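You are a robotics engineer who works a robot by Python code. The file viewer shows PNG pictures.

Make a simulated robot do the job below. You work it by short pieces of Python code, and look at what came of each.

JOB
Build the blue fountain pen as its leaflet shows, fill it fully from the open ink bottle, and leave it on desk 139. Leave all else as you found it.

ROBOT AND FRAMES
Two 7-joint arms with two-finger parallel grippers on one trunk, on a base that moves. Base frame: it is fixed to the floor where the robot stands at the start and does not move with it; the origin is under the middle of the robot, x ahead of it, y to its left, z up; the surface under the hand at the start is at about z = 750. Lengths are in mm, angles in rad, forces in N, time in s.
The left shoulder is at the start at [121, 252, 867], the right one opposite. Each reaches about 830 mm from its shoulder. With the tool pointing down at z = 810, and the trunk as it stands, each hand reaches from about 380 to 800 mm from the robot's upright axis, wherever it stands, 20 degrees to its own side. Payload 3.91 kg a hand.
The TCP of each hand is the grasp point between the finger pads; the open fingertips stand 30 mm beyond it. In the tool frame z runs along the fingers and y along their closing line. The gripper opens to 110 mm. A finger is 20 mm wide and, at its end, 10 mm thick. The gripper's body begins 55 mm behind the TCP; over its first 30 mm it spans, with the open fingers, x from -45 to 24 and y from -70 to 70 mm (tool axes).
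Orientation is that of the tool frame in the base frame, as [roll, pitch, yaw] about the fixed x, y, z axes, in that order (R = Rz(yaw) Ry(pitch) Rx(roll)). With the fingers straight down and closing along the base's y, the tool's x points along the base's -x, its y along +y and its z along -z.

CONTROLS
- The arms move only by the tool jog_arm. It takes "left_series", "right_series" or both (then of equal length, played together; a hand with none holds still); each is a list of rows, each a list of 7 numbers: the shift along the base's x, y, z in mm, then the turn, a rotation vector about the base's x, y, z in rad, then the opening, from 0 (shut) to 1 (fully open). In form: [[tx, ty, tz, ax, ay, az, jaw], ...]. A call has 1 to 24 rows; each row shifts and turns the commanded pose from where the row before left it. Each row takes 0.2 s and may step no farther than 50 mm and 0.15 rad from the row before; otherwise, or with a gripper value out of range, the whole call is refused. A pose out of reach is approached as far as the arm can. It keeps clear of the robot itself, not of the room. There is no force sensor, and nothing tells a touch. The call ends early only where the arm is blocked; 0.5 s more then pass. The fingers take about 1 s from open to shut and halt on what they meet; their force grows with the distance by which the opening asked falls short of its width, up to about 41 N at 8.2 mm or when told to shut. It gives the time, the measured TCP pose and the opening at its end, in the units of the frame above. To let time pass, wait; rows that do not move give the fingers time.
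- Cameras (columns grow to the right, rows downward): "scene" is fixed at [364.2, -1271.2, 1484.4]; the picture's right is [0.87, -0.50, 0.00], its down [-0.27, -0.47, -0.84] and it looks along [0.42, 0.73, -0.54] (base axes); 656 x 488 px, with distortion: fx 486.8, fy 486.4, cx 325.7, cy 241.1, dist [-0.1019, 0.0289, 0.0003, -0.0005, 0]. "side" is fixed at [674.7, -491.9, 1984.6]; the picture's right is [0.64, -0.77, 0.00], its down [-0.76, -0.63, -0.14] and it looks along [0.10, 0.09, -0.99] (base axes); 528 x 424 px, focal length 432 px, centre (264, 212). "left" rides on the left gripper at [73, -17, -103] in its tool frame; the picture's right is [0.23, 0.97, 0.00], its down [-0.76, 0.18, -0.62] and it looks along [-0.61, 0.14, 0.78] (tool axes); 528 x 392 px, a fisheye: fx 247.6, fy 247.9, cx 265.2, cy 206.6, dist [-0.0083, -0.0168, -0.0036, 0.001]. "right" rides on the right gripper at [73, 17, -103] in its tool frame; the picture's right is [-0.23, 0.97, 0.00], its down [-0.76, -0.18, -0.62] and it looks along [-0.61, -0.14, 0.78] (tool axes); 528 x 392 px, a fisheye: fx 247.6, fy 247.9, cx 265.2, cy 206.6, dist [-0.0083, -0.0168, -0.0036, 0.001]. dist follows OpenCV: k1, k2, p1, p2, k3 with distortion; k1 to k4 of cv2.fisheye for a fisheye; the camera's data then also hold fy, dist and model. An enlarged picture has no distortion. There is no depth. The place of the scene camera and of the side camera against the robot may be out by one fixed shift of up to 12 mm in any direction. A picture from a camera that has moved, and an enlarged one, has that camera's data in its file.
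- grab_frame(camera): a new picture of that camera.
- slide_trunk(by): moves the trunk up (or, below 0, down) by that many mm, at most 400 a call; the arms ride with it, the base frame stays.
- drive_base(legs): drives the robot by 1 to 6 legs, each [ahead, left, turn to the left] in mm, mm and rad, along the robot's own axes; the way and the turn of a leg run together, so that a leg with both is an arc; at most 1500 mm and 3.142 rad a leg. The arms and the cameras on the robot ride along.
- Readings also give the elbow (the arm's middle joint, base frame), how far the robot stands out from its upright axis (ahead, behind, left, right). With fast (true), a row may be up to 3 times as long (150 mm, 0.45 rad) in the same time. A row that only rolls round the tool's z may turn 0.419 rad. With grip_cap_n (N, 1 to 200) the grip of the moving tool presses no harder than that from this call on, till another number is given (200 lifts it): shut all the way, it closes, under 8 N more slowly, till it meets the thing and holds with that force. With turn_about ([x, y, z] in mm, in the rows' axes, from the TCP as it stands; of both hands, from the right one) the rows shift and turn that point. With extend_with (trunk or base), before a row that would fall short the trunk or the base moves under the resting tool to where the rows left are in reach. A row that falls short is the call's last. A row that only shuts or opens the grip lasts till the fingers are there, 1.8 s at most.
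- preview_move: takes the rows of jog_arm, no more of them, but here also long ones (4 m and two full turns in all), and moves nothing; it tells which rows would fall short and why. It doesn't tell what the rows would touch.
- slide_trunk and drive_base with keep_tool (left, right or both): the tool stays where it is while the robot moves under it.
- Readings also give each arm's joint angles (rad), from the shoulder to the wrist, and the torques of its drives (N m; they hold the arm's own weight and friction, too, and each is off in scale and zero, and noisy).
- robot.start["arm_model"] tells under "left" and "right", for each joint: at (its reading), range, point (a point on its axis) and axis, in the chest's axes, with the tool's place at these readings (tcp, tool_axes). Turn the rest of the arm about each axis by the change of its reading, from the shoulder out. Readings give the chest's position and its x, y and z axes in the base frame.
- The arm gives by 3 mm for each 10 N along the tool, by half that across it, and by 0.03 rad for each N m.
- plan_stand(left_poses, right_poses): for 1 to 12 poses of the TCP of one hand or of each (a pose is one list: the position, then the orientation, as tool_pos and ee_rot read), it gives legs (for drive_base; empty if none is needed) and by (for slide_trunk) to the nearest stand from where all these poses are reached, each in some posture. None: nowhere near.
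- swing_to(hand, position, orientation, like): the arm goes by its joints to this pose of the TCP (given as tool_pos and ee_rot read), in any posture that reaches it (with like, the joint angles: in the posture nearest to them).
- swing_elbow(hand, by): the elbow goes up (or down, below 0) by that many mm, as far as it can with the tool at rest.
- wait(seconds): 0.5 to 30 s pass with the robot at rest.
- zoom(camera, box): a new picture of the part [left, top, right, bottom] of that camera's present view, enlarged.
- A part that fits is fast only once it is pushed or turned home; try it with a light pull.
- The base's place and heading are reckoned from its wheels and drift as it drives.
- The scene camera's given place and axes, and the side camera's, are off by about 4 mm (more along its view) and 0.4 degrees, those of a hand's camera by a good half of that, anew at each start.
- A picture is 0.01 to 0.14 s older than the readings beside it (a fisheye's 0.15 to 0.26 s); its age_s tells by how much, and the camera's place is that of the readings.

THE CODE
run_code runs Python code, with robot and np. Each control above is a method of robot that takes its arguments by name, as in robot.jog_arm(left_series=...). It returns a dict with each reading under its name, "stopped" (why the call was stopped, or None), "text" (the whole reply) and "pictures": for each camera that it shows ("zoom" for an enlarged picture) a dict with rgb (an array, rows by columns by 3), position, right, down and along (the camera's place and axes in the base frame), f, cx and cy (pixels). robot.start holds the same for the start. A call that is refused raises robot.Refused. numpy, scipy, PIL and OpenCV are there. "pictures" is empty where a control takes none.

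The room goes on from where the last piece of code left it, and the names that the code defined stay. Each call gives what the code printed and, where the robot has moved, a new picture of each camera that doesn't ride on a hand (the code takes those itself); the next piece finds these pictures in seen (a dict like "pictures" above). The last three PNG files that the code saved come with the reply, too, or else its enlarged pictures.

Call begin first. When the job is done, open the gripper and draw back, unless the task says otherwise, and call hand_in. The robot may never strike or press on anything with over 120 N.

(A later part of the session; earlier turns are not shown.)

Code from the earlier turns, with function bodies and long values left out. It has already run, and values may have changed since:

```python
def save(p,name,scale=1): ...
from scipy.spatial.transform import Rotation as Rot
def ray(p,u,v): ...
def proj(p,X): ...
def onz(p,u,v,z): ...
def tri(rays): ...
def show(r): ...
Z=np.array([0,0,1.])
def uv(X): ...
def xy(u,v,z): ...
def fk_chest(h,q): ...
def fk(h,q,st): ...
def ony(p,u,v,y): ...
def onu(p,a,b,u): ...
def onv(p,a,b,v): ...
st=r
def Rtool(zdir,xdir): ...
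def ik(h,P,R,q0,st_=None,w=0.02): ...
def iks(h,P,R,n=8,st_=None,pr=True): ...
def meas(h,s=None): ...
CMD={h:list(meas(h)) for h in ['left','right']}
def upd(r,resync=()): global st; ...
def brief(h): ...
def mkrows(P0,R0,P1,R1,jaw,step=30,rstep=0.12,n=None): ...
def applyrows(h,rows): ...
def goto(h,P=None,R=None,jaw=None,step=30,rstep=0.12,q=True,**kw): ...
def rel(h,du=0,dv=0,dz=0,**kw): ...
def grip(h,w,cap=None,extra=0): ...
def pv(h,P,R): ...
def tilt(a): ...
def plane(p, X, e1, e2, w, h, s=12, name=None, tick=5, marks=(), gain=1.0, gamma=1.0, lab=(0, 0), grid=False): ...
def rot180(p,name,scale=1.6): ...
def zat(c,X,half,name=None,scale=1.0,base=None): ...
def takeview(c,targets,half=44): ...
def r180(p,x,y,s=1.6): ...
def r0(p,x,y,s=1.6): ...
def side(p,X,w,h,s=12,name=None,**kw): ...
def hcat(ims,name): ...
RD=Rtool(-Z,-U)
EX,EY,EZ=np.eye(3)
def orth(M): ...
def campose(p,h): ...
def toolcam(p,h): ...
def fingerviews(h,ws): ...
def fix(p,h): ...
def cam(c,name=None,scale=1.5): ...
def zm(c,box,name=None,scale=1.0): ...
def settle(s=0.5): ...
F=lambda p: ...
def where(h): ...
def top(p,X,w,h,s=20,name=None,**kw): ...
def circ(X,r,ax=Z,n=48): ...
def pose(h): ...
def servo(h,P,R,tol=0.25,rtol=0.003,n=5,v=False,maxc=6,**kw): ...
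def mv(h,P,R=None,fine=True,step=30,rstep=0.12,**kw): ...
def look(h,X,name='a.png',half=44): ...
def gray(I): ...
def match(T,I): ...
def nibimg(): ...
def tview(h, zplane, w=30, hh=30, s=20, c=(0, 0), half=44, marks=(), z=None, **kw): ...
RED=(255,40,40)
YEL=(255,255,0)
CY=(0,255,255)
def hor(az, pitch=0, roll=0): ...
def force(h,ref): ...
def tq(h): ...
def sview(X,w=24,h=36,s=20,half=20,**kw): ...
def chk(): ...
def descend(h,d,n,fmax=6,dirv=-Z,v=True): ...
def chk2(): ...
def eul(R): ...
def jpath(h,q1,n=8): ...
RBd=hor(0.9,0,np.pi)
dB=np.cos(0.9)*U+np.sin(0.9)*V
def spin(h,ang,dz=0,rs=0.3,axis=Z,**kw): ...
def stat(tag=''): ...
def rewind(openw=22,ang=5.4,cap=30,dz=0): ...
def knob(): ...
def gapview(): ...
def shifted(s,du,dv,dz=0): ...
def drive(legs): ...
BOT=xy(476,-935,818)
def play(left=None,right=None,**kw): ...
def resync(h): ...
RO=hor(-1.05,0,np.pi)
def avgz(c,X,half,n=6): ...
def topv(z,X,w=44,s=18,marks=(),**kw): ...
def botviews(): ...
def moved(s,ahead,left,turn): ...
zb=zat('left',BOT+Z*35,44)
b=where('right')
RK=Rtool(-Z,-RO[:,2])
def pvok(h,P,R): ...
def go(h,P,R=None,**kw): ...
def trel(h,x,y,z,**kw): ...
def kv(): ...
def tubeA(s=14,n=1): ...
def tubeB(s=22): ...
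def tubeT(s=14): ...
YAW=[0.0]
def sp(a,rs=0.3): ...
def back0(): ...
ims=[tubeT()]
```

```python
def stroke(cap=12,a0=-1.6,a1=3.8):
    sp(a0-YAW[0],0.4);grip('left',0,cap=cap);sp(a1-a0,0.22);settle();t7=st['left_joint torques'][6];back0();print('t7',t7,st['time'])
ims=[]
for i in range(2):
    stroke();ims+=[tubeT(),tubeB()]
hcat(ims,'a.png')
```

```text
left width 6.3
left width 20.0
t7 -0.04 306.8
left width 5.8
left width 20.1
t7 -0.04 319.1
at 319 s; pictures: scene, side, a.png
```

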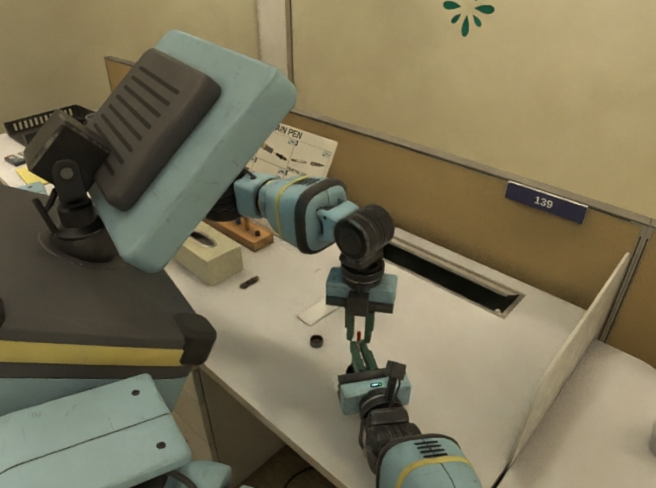

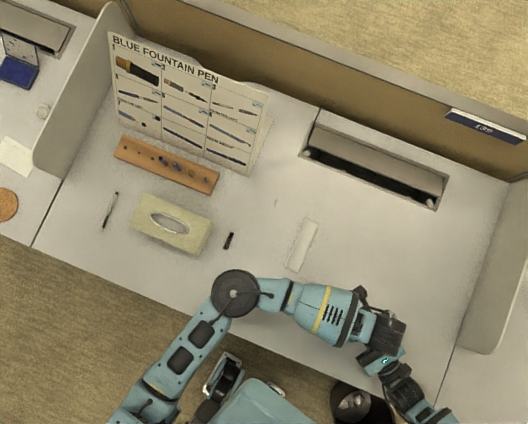

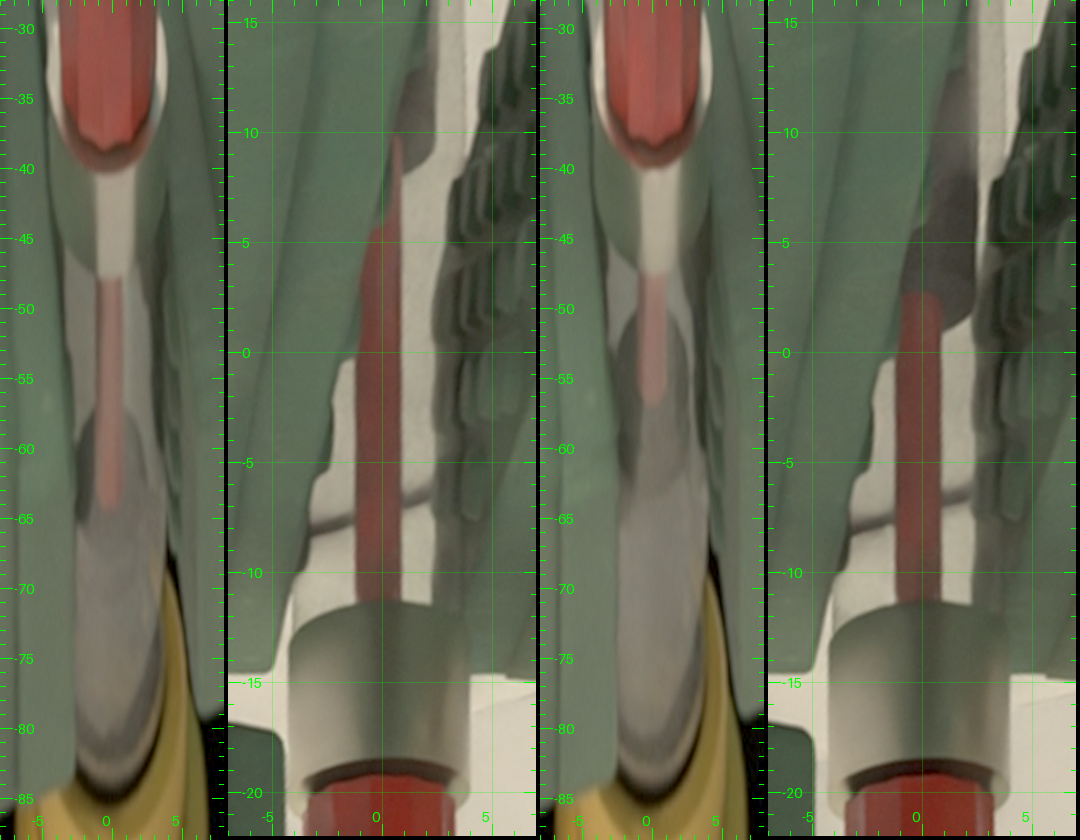

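```python
ims=[]
for i in range(2):
    stroke();ims+=[tubeT(),tubeB()]
stroke(a0=0,a1=2.0);ims+=[tubeT(),tubeB()]
hcat(ims,'a.png')
```

```text
left width 5.6
left width 20.0
t7 -0.01 331.2
left width 6.1
left width 19.7
t7 -0.09 343.7
left width 6.0
left width 20.2
t7 -0.04 351.3
at 351 s; pictures: scene, side, a.png
```

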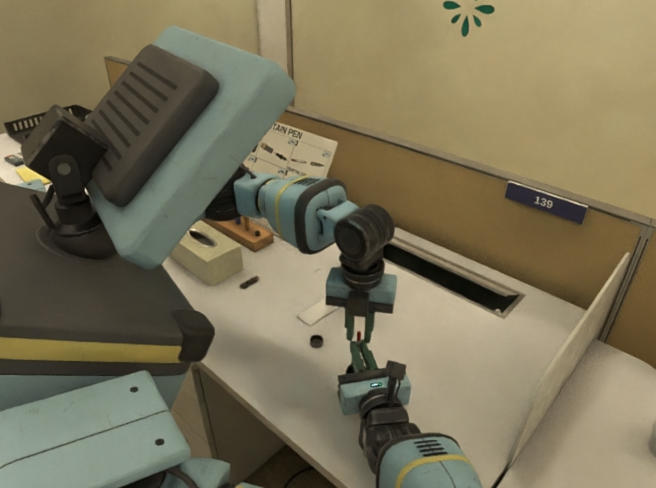

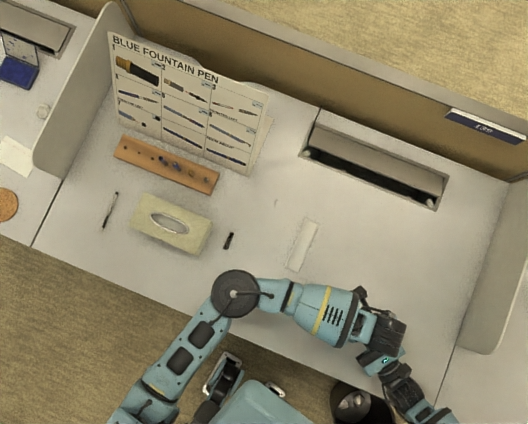

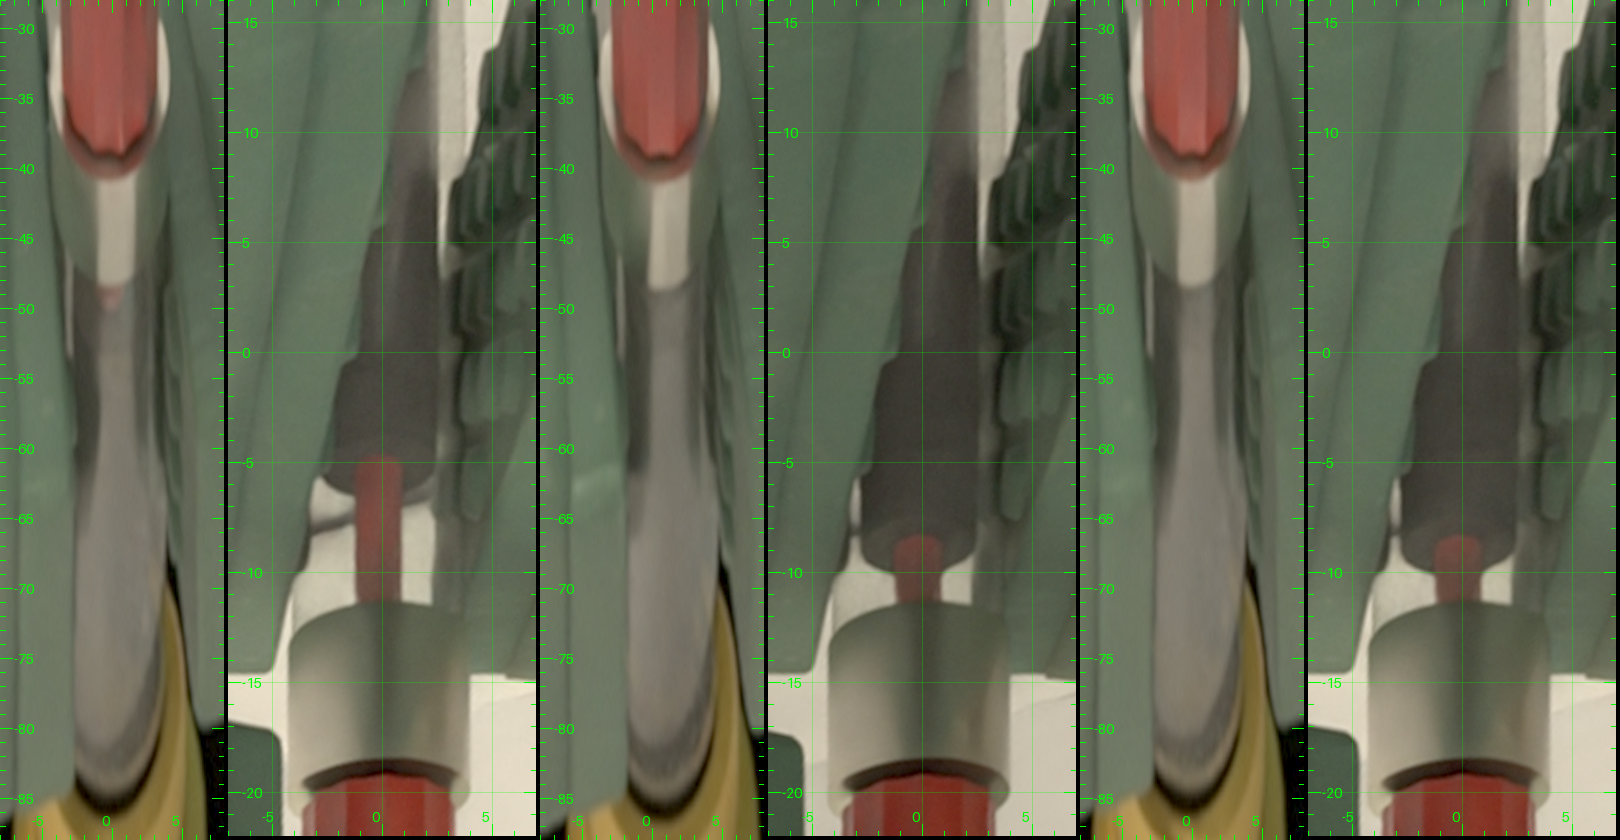

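```python
t=toolcam(cam('right'),'right');u,v=proj(t,[3,0,20])[0]
zz=[zm('right',[u-44,v-44,u+44,v+44]) for i in range(8)];z=dict(zz[0]);z['rgb']=np.mean([q['rgb'] for q in zz],0).astype(np.uint8)
plane(toolcam(z,'right'),np.array([2,0,20.]),EY,EX,14,30,30,lab=(0,2),gamma=.8,gain=3.0).save('a.png')
```

```text
at 351 s; pictures: a.png
```

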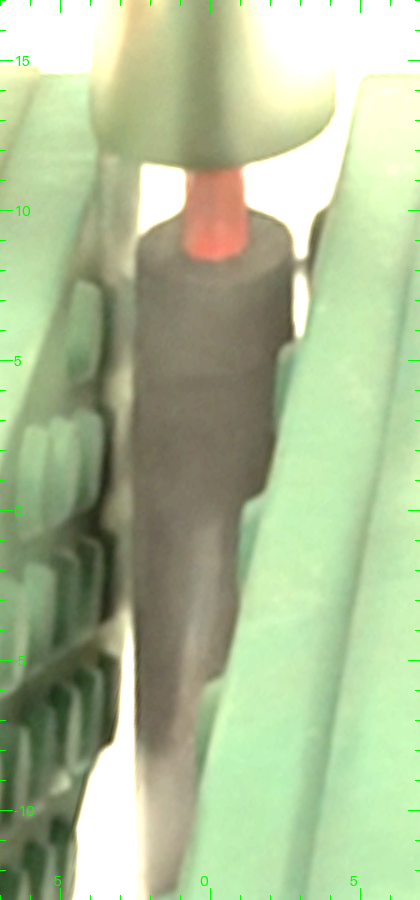

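```python
a=tubeB();stroke(cap=18,a0=0,a1=0.7);hcat([a,tubeB()],'a.png')
```

```text
left width 5.9
left width 20.2
t7 -0.05 356.3
at 356 s; pictures: scene, side, a.png
```

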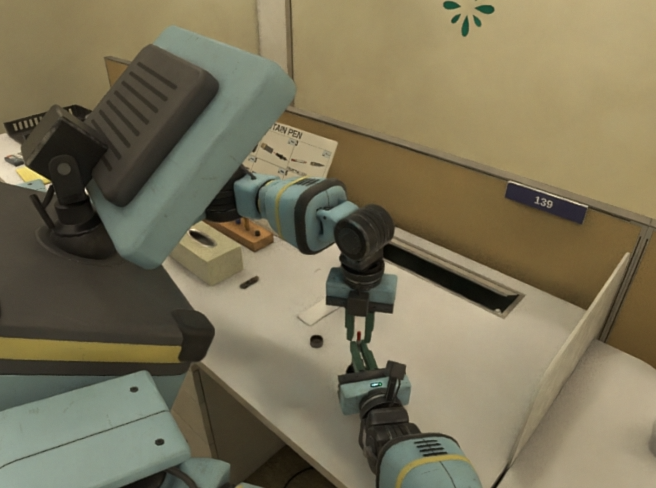

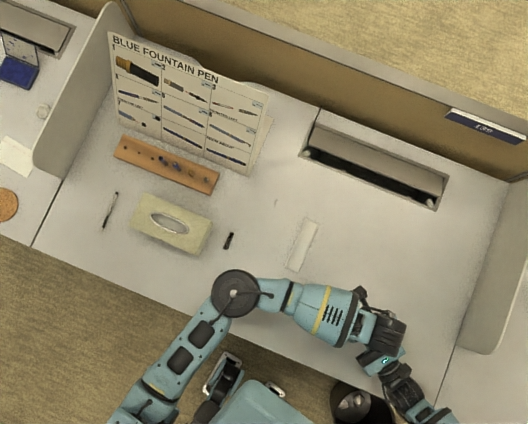

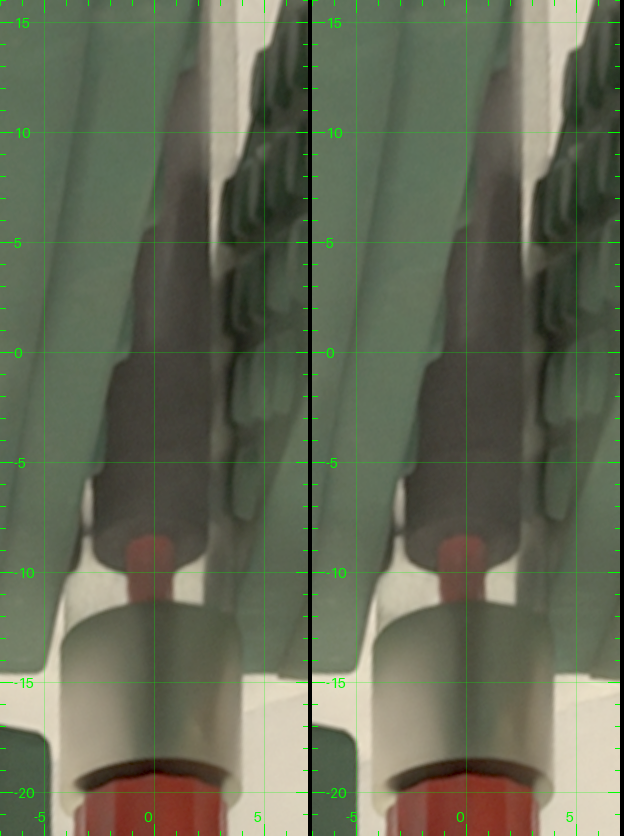

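```python
rel('left',0,0,45,step=12,q=False);sp(1.57,0.4)
go('left',xy(460,-850,1000),RK,step=20,q=False)
go('left',xy(430,-770,960),hor(-1.05,0.5,np.pi),step=20,rstep=0.1);print(uv(st['left_elbow']))
rel('right',0,0,20,step=4,q=False);rel('right',0,0,28,step=6,q=False);settle(8)
rel('right',0,0,20,step=5);settle(3)
b=cam('left');zb=zat('left',BOT+Z*55,60,base=b);side(zb,BOT+55*Z+xy(2.5,-2.5,0),40,130,7,name='a.png',gamma=.7)
zs=zat('side',BOT,45,'b.png',1.5)
```

```text
left hand would fall short: row 4 (row 4: joint 4 at its end (1 is at the shoulder); short by 10.0 mm and 0.105 rad; the last pose is in reach with the trunk moved by 50.0 mm; with extend_with the robot looks for a place from which the rows are in reach)
Traceback (most recent call last):
  File "code71", line 3, in <module>
    go('left',xy(430,-770,960),hor(-1.05,0.5,np.pi),step=20,rstep=0.1);print(uv(st['left_elbow']))
    ~~^^^^^^^^^^^^^^^^^^^^^^^^^^^^^^^^^^^^^^^^^^^^^^^^^^^^^^^^^^^^^^^^
  File "code63", line 13, in go
    assert pvok(h,P,R),'not in reach'
           ~~~~^^^^^^^
AssertionError: not in reach
at 360 s; pictures: scene, side
```

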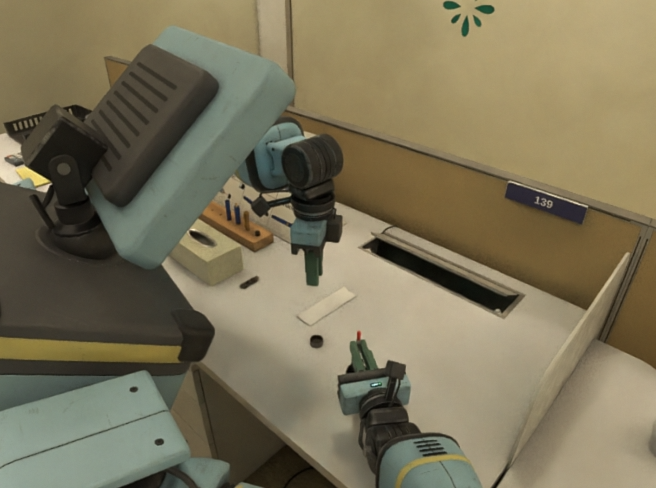

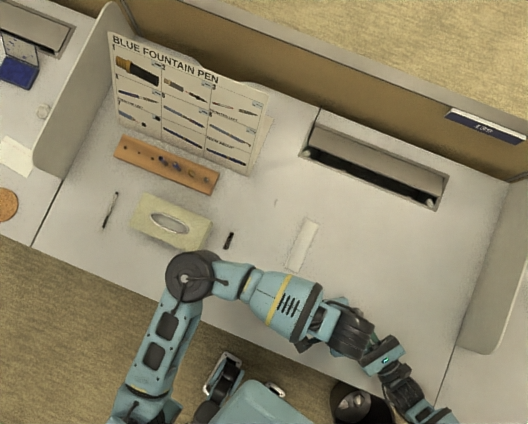

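```python
go('left',xy(480,-790,960),hor(-1.4,0.6,np.pi),step=20,rstep=0.1);print(uv(st['left_elbow']))
rel('right',0,0,20,step=4,q=False);rel('right',0,0,28,step=6,q=False);settle(8)
rel('right',0,0,20,step=5);settle(3)
b=cam('left');zb=zat('left',BOT+Z*55,60,base=b);side(zb,BOT+55*Z+xy(2.5,-2.5,0),40,130,7,name='a.png',gamma=.7)
zs=zat('side',BOT,45,'b.png',1.5)
```

```text
left uvz [ 477.9 -792.3  960.9] cmd [ 480. -790.  960.] roterr [-0.004, 0.007, 0.009] w 20.2 q [1.815, 0.939, -1.203, 2.201, 1.457, -0.799, 0.045] t 363.0
[ 374.74 -340.85 1011.  ]
right uvz [ 467.5 -954.5  918.2] cmd [ 466.3 -954.4  920. ] roterr [0.001, 0.002, -0.004] w 6.6 q [2.049, 0.934, -1.979, 2.072, -1.712, -0.387, -0.129] t 374.9
at 378 s; pictures: scene, side, a.png, b.png
```

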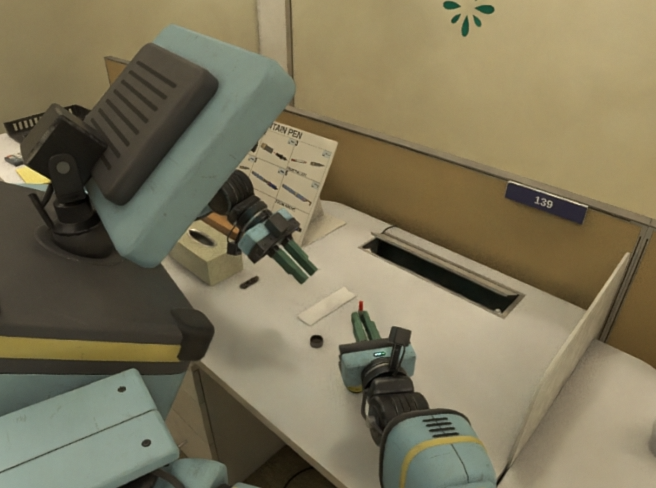

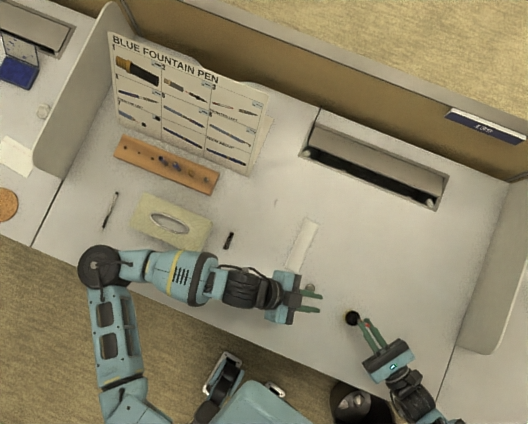

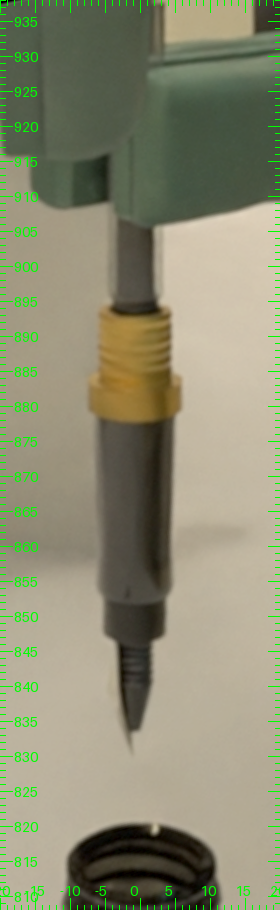

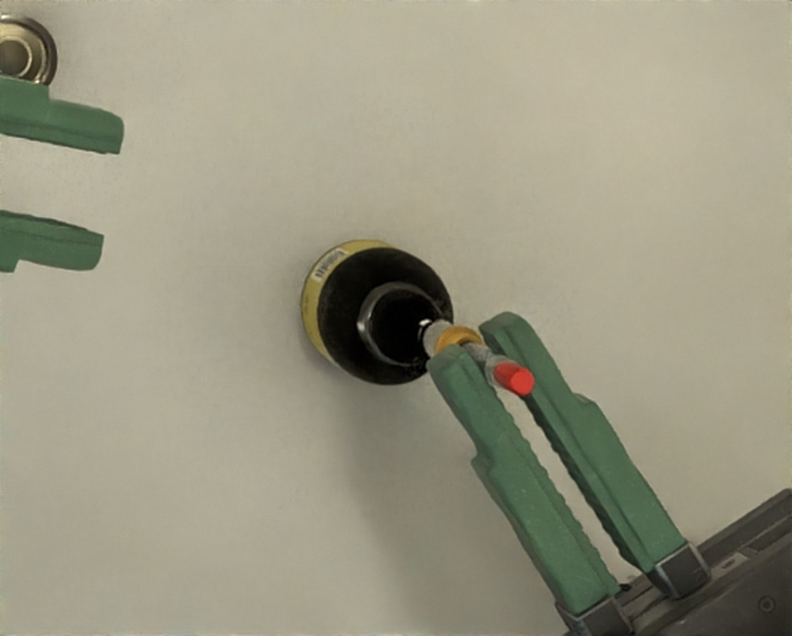

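```python
Rrel=Rot.from_rotvec([0,0,-0.2]).as_matrix()
go('left',xy(500,-700,1060),Rtool(-Z,-RO[:,2]),step=25,rstep=0.1,q=False)
go('left',xy(500,-680,1130),Rrel@RD,step=25,rstep=0.12)
go('right',xy(470,-930,990),step=15)
go('right',xy(485,-830,990),hor(0.7),step=15,rstep=0.05)
assert spin('right',np.pi,rs=0.12,axis=hor(0.7)[:,2]);settle();brief('right');print(uv(st['right_elbow']))
print(st['robot x, y, heading'],uv([*st['robot x, y, heading'][:2],0]))
```

```text
left uvz [ 499.6 -681.3 1129.8] cmd [ 500. -680. 1130.] roterr [-0.001, 0.004, 0.008] w 20.2 q [2.658, 0.677, -1.525, 1.662, 2.039, -1.895, 1.086] t 382.6
right uvz [ 469.  -930.5  988.7] cmd [ 470. -930.  990.] roterr [-0.002, -0.0, -0.006] w 6.6 q [2.164, 0.916, -1.892, 2.162, -1.3, -0.276, -0.403] t 383.9
right uvz [ 485.6 -831.3  988.1] cmd [ 485. -830.  990.] roterr [-0.003, -0.003, 0.002] w 6.6 q [2.377, 0.456, -2.107, 2.197, -0.483, -0.895, -0.951] t 385.8
right uvz [ 486.  -830.2  989. ] cmd [ 485. -830.  990.] roterr [-0.004, -0.003, 0.006] w 6.6 q [1.424, 0.485, -1.094, 2.201, 0.108, -0.679, 0.867] t 392.6
[  227.87 -1216.84   877.3 ]
[219.0, -747.9, 0.095] [ -10.24 -779.24    0.  ]
at 393 s; pictures: scene, side
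```

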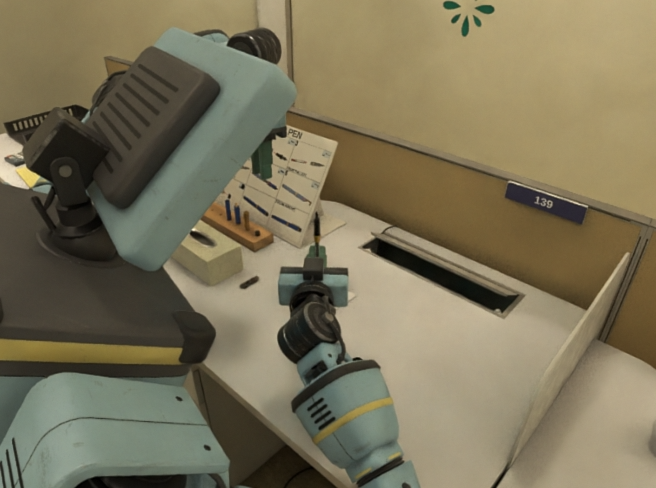

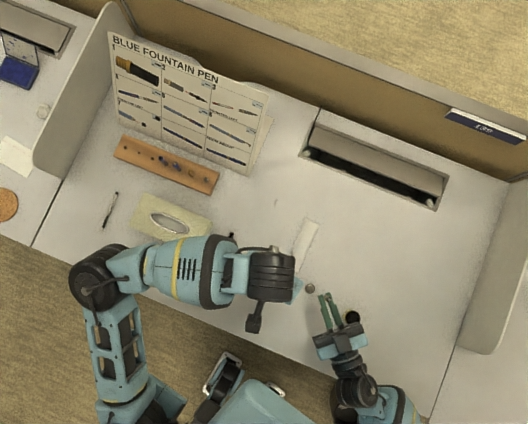

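```python
drive([[0,0,0.206],[0,305,0],[36,0,0]]);resync('left');resync('right');print(uv(st['right_elbow']),uv(st['left_elbow']))
```

```text
left uvz [ 501.4 -278.2 1131. ] cmd [ 504.4 -276.3 1130. ] roterr [-0.0, 0.003, 0.007] w 20.2 q [2.669, 0.677, -1.536, 1.66, 2.046, -1.892, 1.079] t 398.1
right uvz [ 520.  -427.5  989.3] cmd [ 520.3 -426.2  990. ] roterr [-0.003, -0.004, 0.005] w 6.6 q [1.424, 0.485, -1.094, 2.201, 0.108, -0.679, 0.867] t 398.1
base [  25.07 -477.3     0.  ] 0.3 [222.1, -429.5, 1078.1]
[ 347.59 -858.39  879.6 ] [ 344.16  -38.86 1206.7 ]
at 399 s; pictures: scene, side
```

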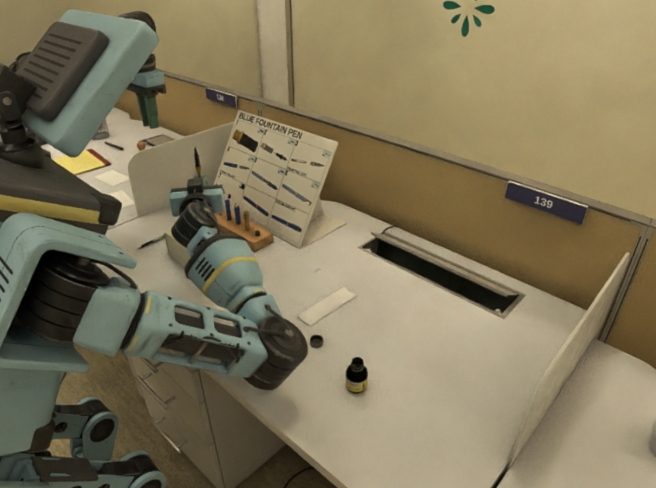

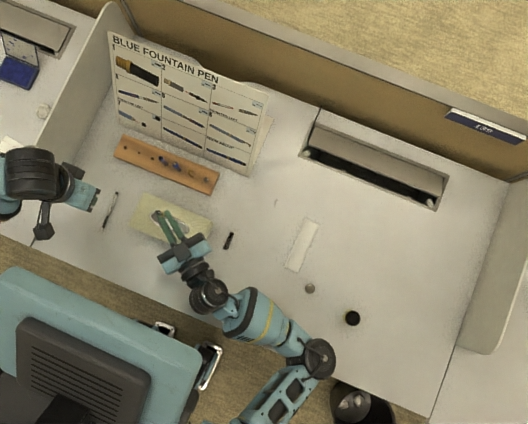

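```python
go('left',xy(640,-260,1060),RD,step=25,q=False)
go('left',xy(677,-295,930),RD,step=20,q=False)
go('left',xy(677,-295,885),RD,step=15);settle();where('left')
v3=takeview('left',{'bar':xy(677,-295,835),'cap':xy(677,-337,835),'clip':xy(677,-379,830),'fin':xy(677,-421,790)})
hcat([top(v3['bar'],xy(677,-295,839),26,26,16,gamma=.6,grid=True),top(v3['cap'],xy(677,-337,836.5),26,26,16,gamma=.6,grid=True),top(v3['clip'],xy(675,-379,833.5),30,30,14,gamma=.6,grid=True)],'a.png')
```

```text
left uvz [ 677.3 -294.8  885. ] cmd [ 677. -295.  885.] roterr [0.002, 0.003, 0.004] w 20.2 q [2.21, 0.393, -1.703, 1.087, 1.681, -1.518, 0.689] t 404.1
left campose [ 675.96 -294.19  886.1 ] cmd [ 677. -295.  885.] read [ 676.9 -294.8  885. ] rot [0.0062, 0.0029, 0.0021]
at 405 s; pictures: scene, side, a.png
```

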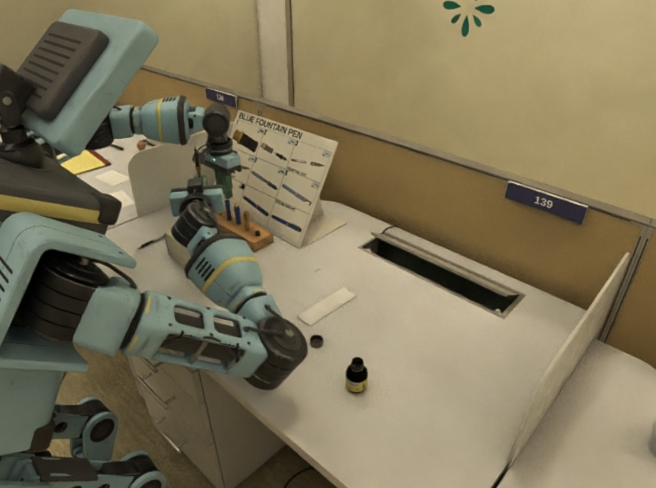

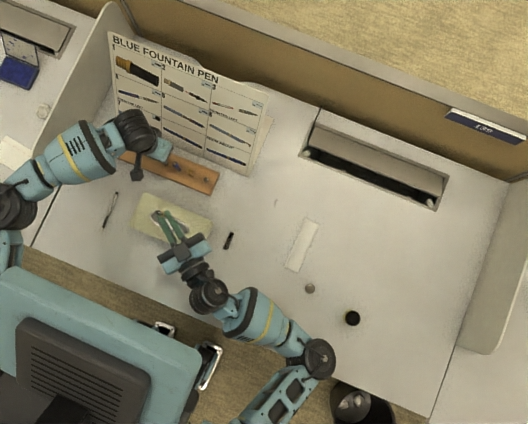

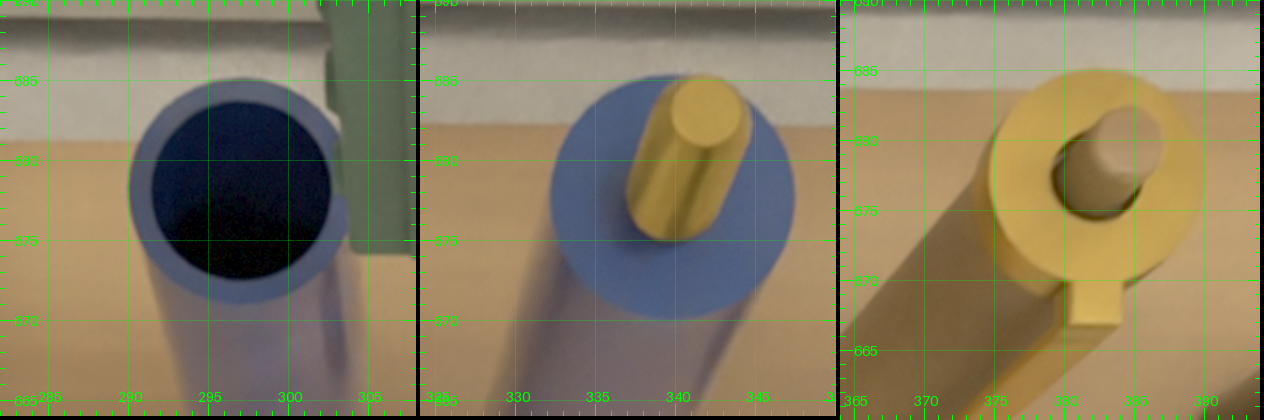

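```python
go('left',xy(640,-270,1060),RD,step=25,q=False)
go('left',xy(530,-300,1110),RD,step=25,q=False)
PH2=xy(520,-395,960)
go('right',PH2-20*dB,RBd,step=15);settle();br=where('right')
go('left',xy(520,-395,1095),RD,step=20);settle();bl=where('left')
dz=0.5*(bl['P'][2]+meas('left')[0][2]-br['P'][2]-meas('right')[0][2]);print(dz)
I,z=tview('left',dz-65.5,marks=[(circ([0,0,dz-71.7],4.5),RED),(circ([0,0,dz-65.5],5.4),YEL),(circ([0,0,dz-39.5],6.7),CY)],hh=40,c=(4,0))
hcat([I,sview(xy(520,-395,1035),30,80,10,half=30)],'a.png')
```

```text
right uvz [ 507.1 -410.5  959.5] cmd [ 507.6 -410.7  960. ] roterr [-0.004, -0.005, -0.001] w 6.6 q [1.3, 0.431, -1.114, 2.176, -0.024, -0.663, 0.857] t 409.0
right campose [ 507.74 -409.54  958.61] cmd [ 507.57 -410.67  960.  ] read [ 506.8 -410.4  959.2] rot [-0.0046, -0.0043, 0.0005]
left uvz [ 520.1 -394.7 1094.7] cmd [ 520. -395. 1095.] roterr [0.004, 0.003, 0.004] w 20.2 q [2.55, 0.384, -1.504, 1.546, 1.969, -1.801, 1.222] t 410.9
left campose [ 520.88 -394.51 1096.24] cmd [ 520. -395. 1095.] read [ 520.  -394.4 1094.7] rot [0.0041, 0.0004, 0.0021]
136.56708433769563
at 411 s; pictures: scene, side, a.png
```

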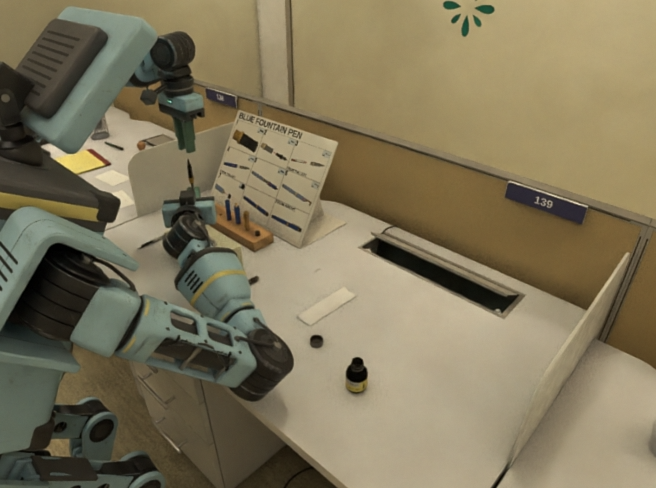

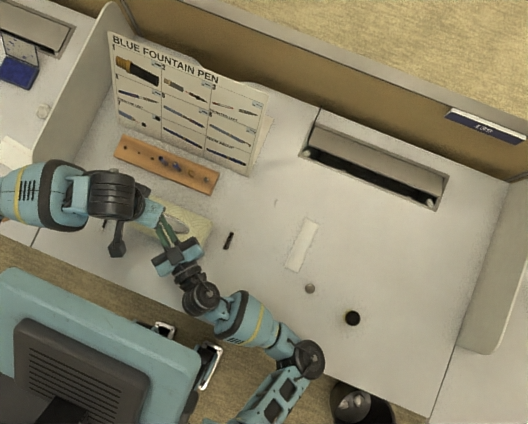

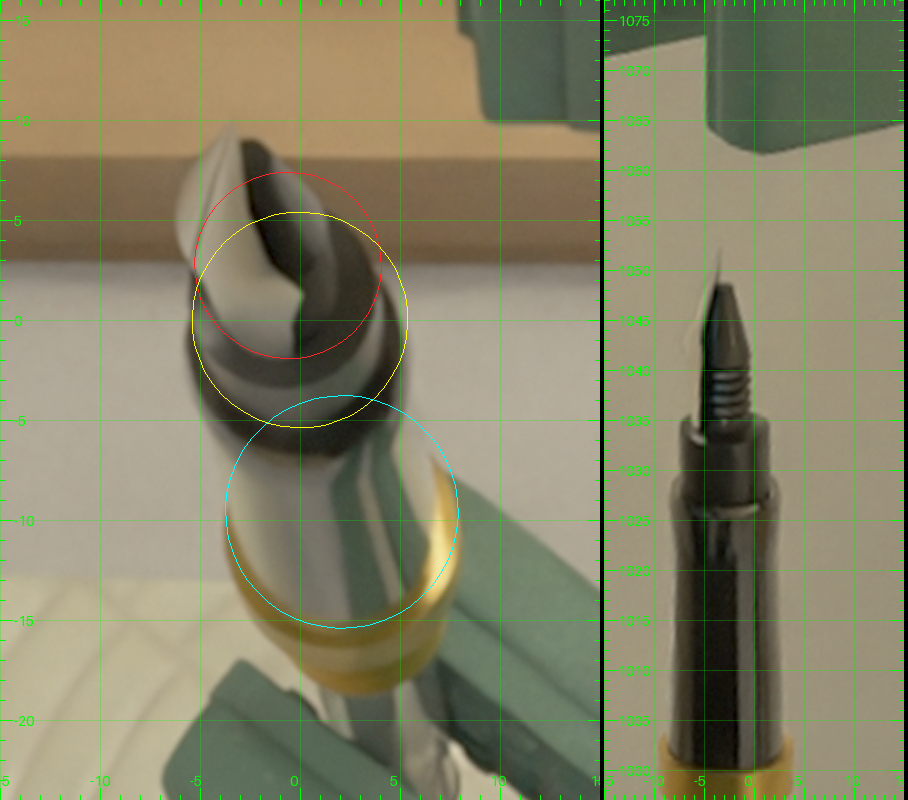

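```python
rel('left',-1.2,0.1,0,q=False);rel('left',0,0,-64.3,step=10,q=False);settle();where('left')
mk=[(circ([0,0,0.5],4.5),RED),(circ([0,0,6.7],5.4),YEL),(circ([0,0,32.7],6.7),CY)]
def sv(): return tview('left',6.7,w=26,hh=44,s=18,c=(6,0),half=55,marks=mk)[0]
ims=[sv()];spin('left',-1.57,rs=0.4);settle();ims.append(sv());spin('left',1.57,rs=0.4);settle();ims.append(sv())
hcat(ims,'a.png')
```

```text
left campose [ 518.57 -393.73 1031.46] cmd [ 518.8 -394.9 1030.7] read [ 520.6 -395.7 1030.7] rot [0.0048, 0.0031, 0.0033]
at 417 s; pictures: scene, side, a.png
```

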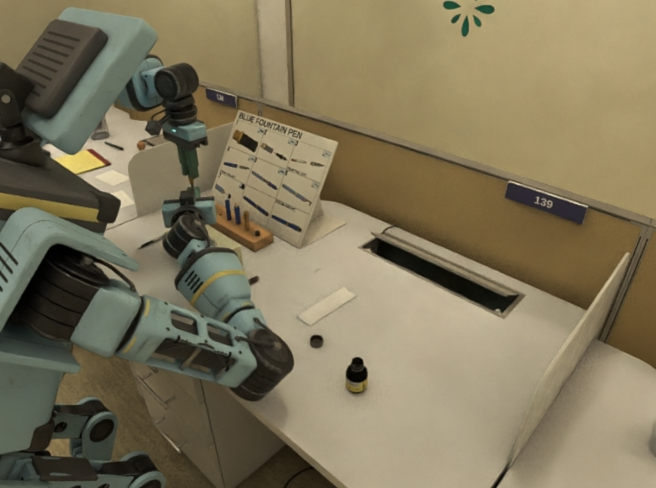

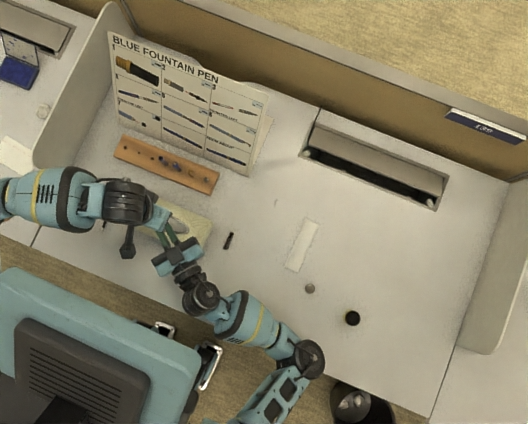

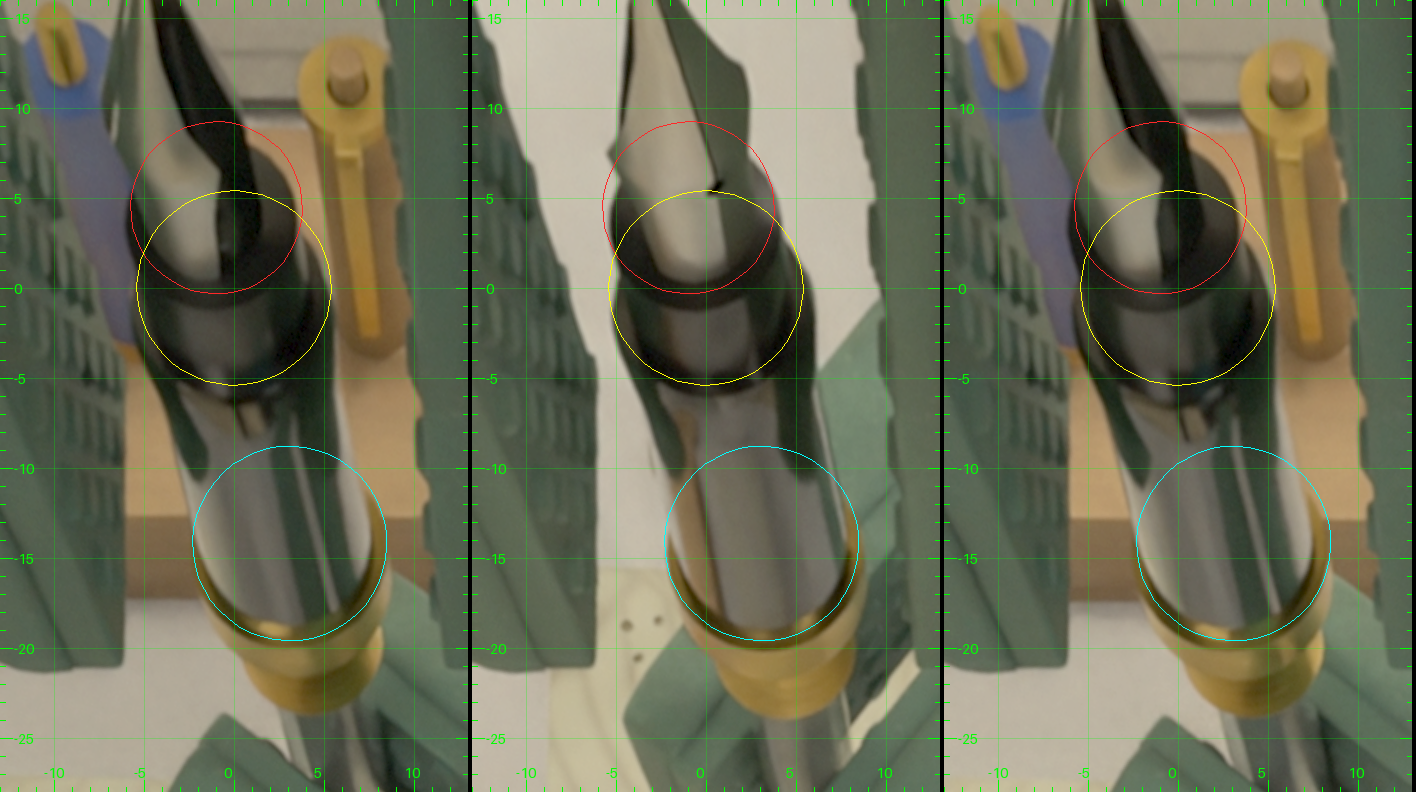

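```python
rel('left',-0.3,0,0,q=False);settle();refr=tq('right')
grip('left',0,cap=30);settle();print(force('right',refr))
grip('right',34);settle()
go('right',CMD['right'][0]-50*dB+35*Z,step=15);settle()
b=cam('right');X=xy(519,-395,958);zr=zat('right',X,50,base=b);side(zr,X,30,80,11,name='a.png',gamma=.7)
```

```text
left width 10.7
[-0.14 -0.29 -0.21]
right width 33.6
right uvz [ 475.9 -450.2  996.1] cmd [ 476.5 -449.8  995. ] roterr [-0.003, -0.004, 0.001] w 33.6 q [1.346, 0.552, -1.075, 2.374, 0.065, -0.77, 0.88] t 422.4
at 423 s; pictures: scene, side, a.png
```

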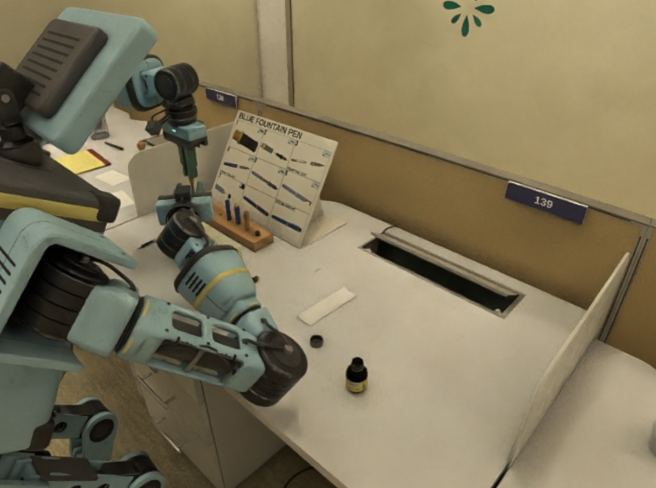

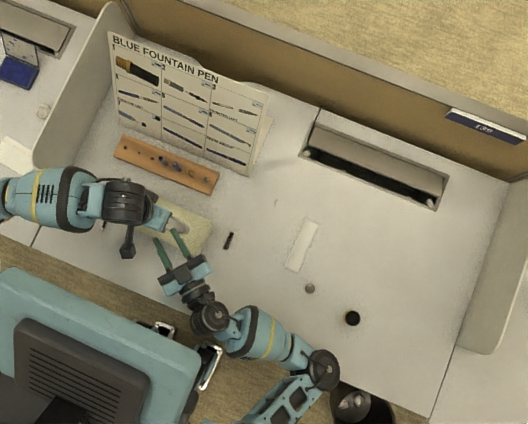

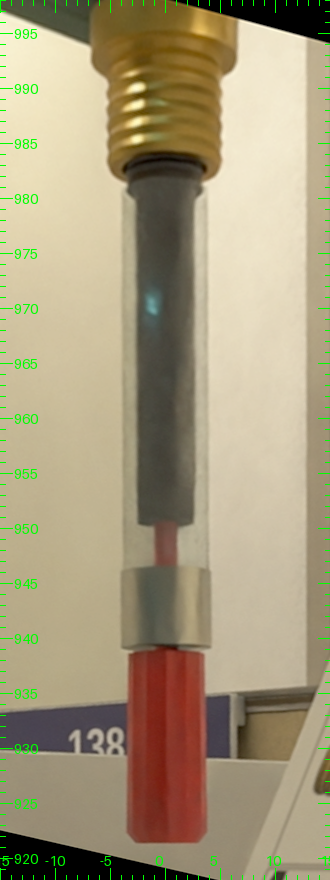

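```python
BAR=(676.7,-297.0)
go('left',xy(660,-300,1010),RD,step=20,q=False)
go('left',xy(*BAR,985),RD,step=15,q=False)
go('right',xy(500,-480,960),RBd,step=15,q=False)
assert spin('right',-np.pi,rs=0.2,axis=dB);brief('right');print(uv(st['right_elbow']))
go('left',xy(*BAR,953),RD,step=10);settle();where('left')
I,z=tview('left',114,w=26,hh=36,marks=[(circ([0,0,109.5],3.5),RED),(circ([0,0,114],7),YEL),(circ([0,0,114],5.6),YEL)])
X=xy(*BAR,845);zr=zat('right',X,44)
hcat([I,side(zr,X,26,40,18,grid=True,gamma=.7),sview(X,26,40,18)],'a.png')
```

```text
right uvz [ 499.8 -480.3  959.6] cmd [ 500. -480.  960.] roterr [-0.0, -0.003, 0.0] w 33.6 q [2.159, 0.693, -2.011, 2.307, -0.599, -0.812, -1.117] t 431.0
[ 378.03 -917.32 1062.8 ]
left uvz [ 676.9 -296.4  953.5] cmd [ 676.7 -297.   953. ] roterr [0.001, 0.001, 0.001] w 10.7 q [2.292, 0.377, -1.646, 1.052, 1.71, -1.637, 0.675] t 432.2
left campose [ 677.48 -295.67  953.71] cmd [ 676.7 -297.   953. ] read [ 676.6 -295.5  954.1] rot [0.0021, 0.0003, 0.0016]
at 433 s; pictures: scene, side, a.png
```

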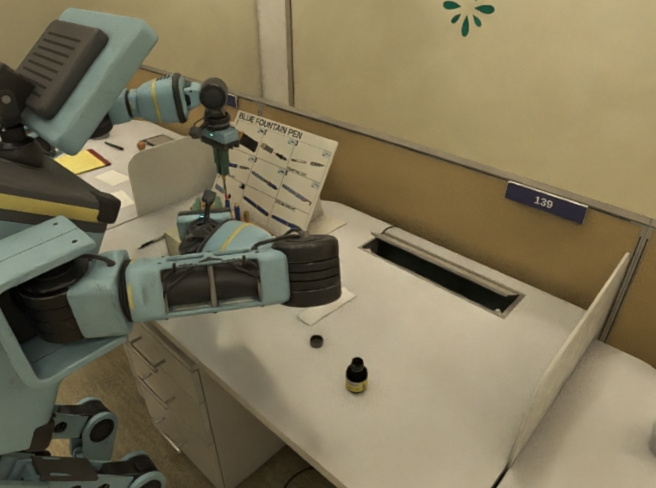

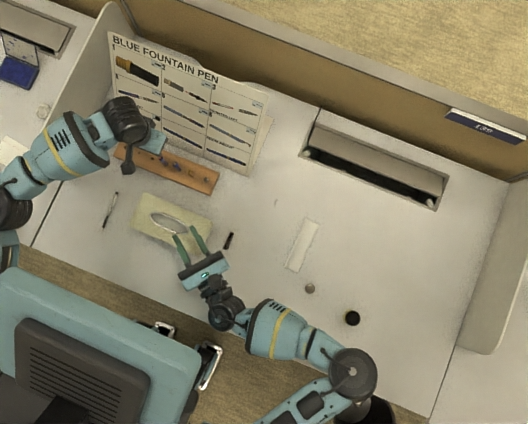

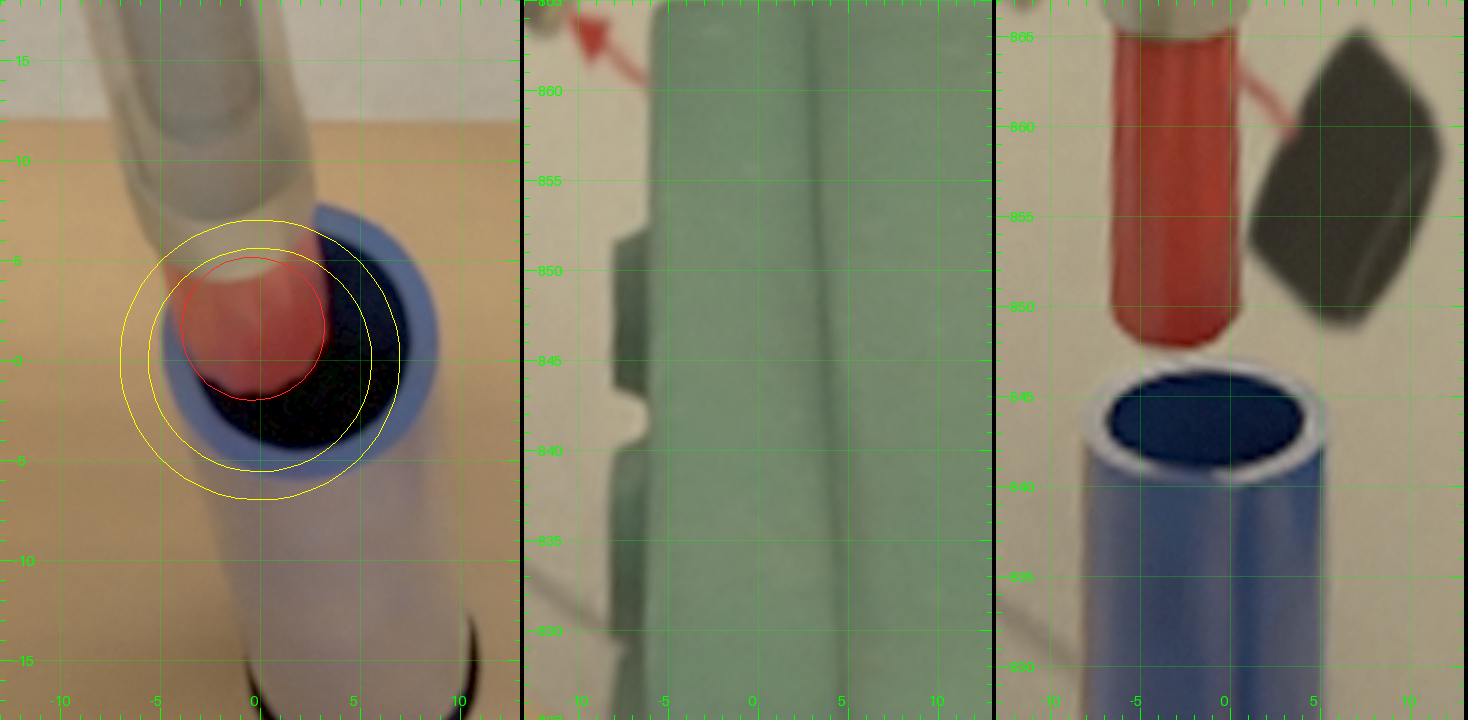

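```python
rel('left',0.5,-2.2,0,q=False);settle();ref=tq('left')
rel('left',0,0,-12,step=4,q=False);settle();print(force('left',ref))
rel('left',0,0,-50,step=8,q=False);settle();print(force('left',ref));where('left')
def bv():
    I,z=tview('left',52,w=26,hh=36,marks=[(circ([0,0,48],5.2),RED),(circ([0,0,52],7),YEL),(circ([0,0,52],5.6),YEL)])
    return [I,sview(xy(*BAR,845),26,40,18)]
a=bv()
assert spin('left',1.9,rs=0.3);settle();brief('left')
hcat(a+bv(),'a.png')
```

```text
[-1.76  2.11  0.53]
[ 0.57  0.45 -0.07]
left campose [ 677.46 -297.12  891.99] cmd [ 677.2 -299.2  891. ] read [ 677.3 -298.   891.4] rot [0.0038, -0.0003, 0.0019]
left uvz [ 677.2 -297.9  891.8] cmd [ 677.2 -299.2  891. ] roterr [0.0, -0.002, -0.002] w 10.7 q [2.258, 0.386, -1.758, 1.091, 1.74, -1.501, 2.585] t 439.8
at 440 s; pictures: scene, side, a.png
```

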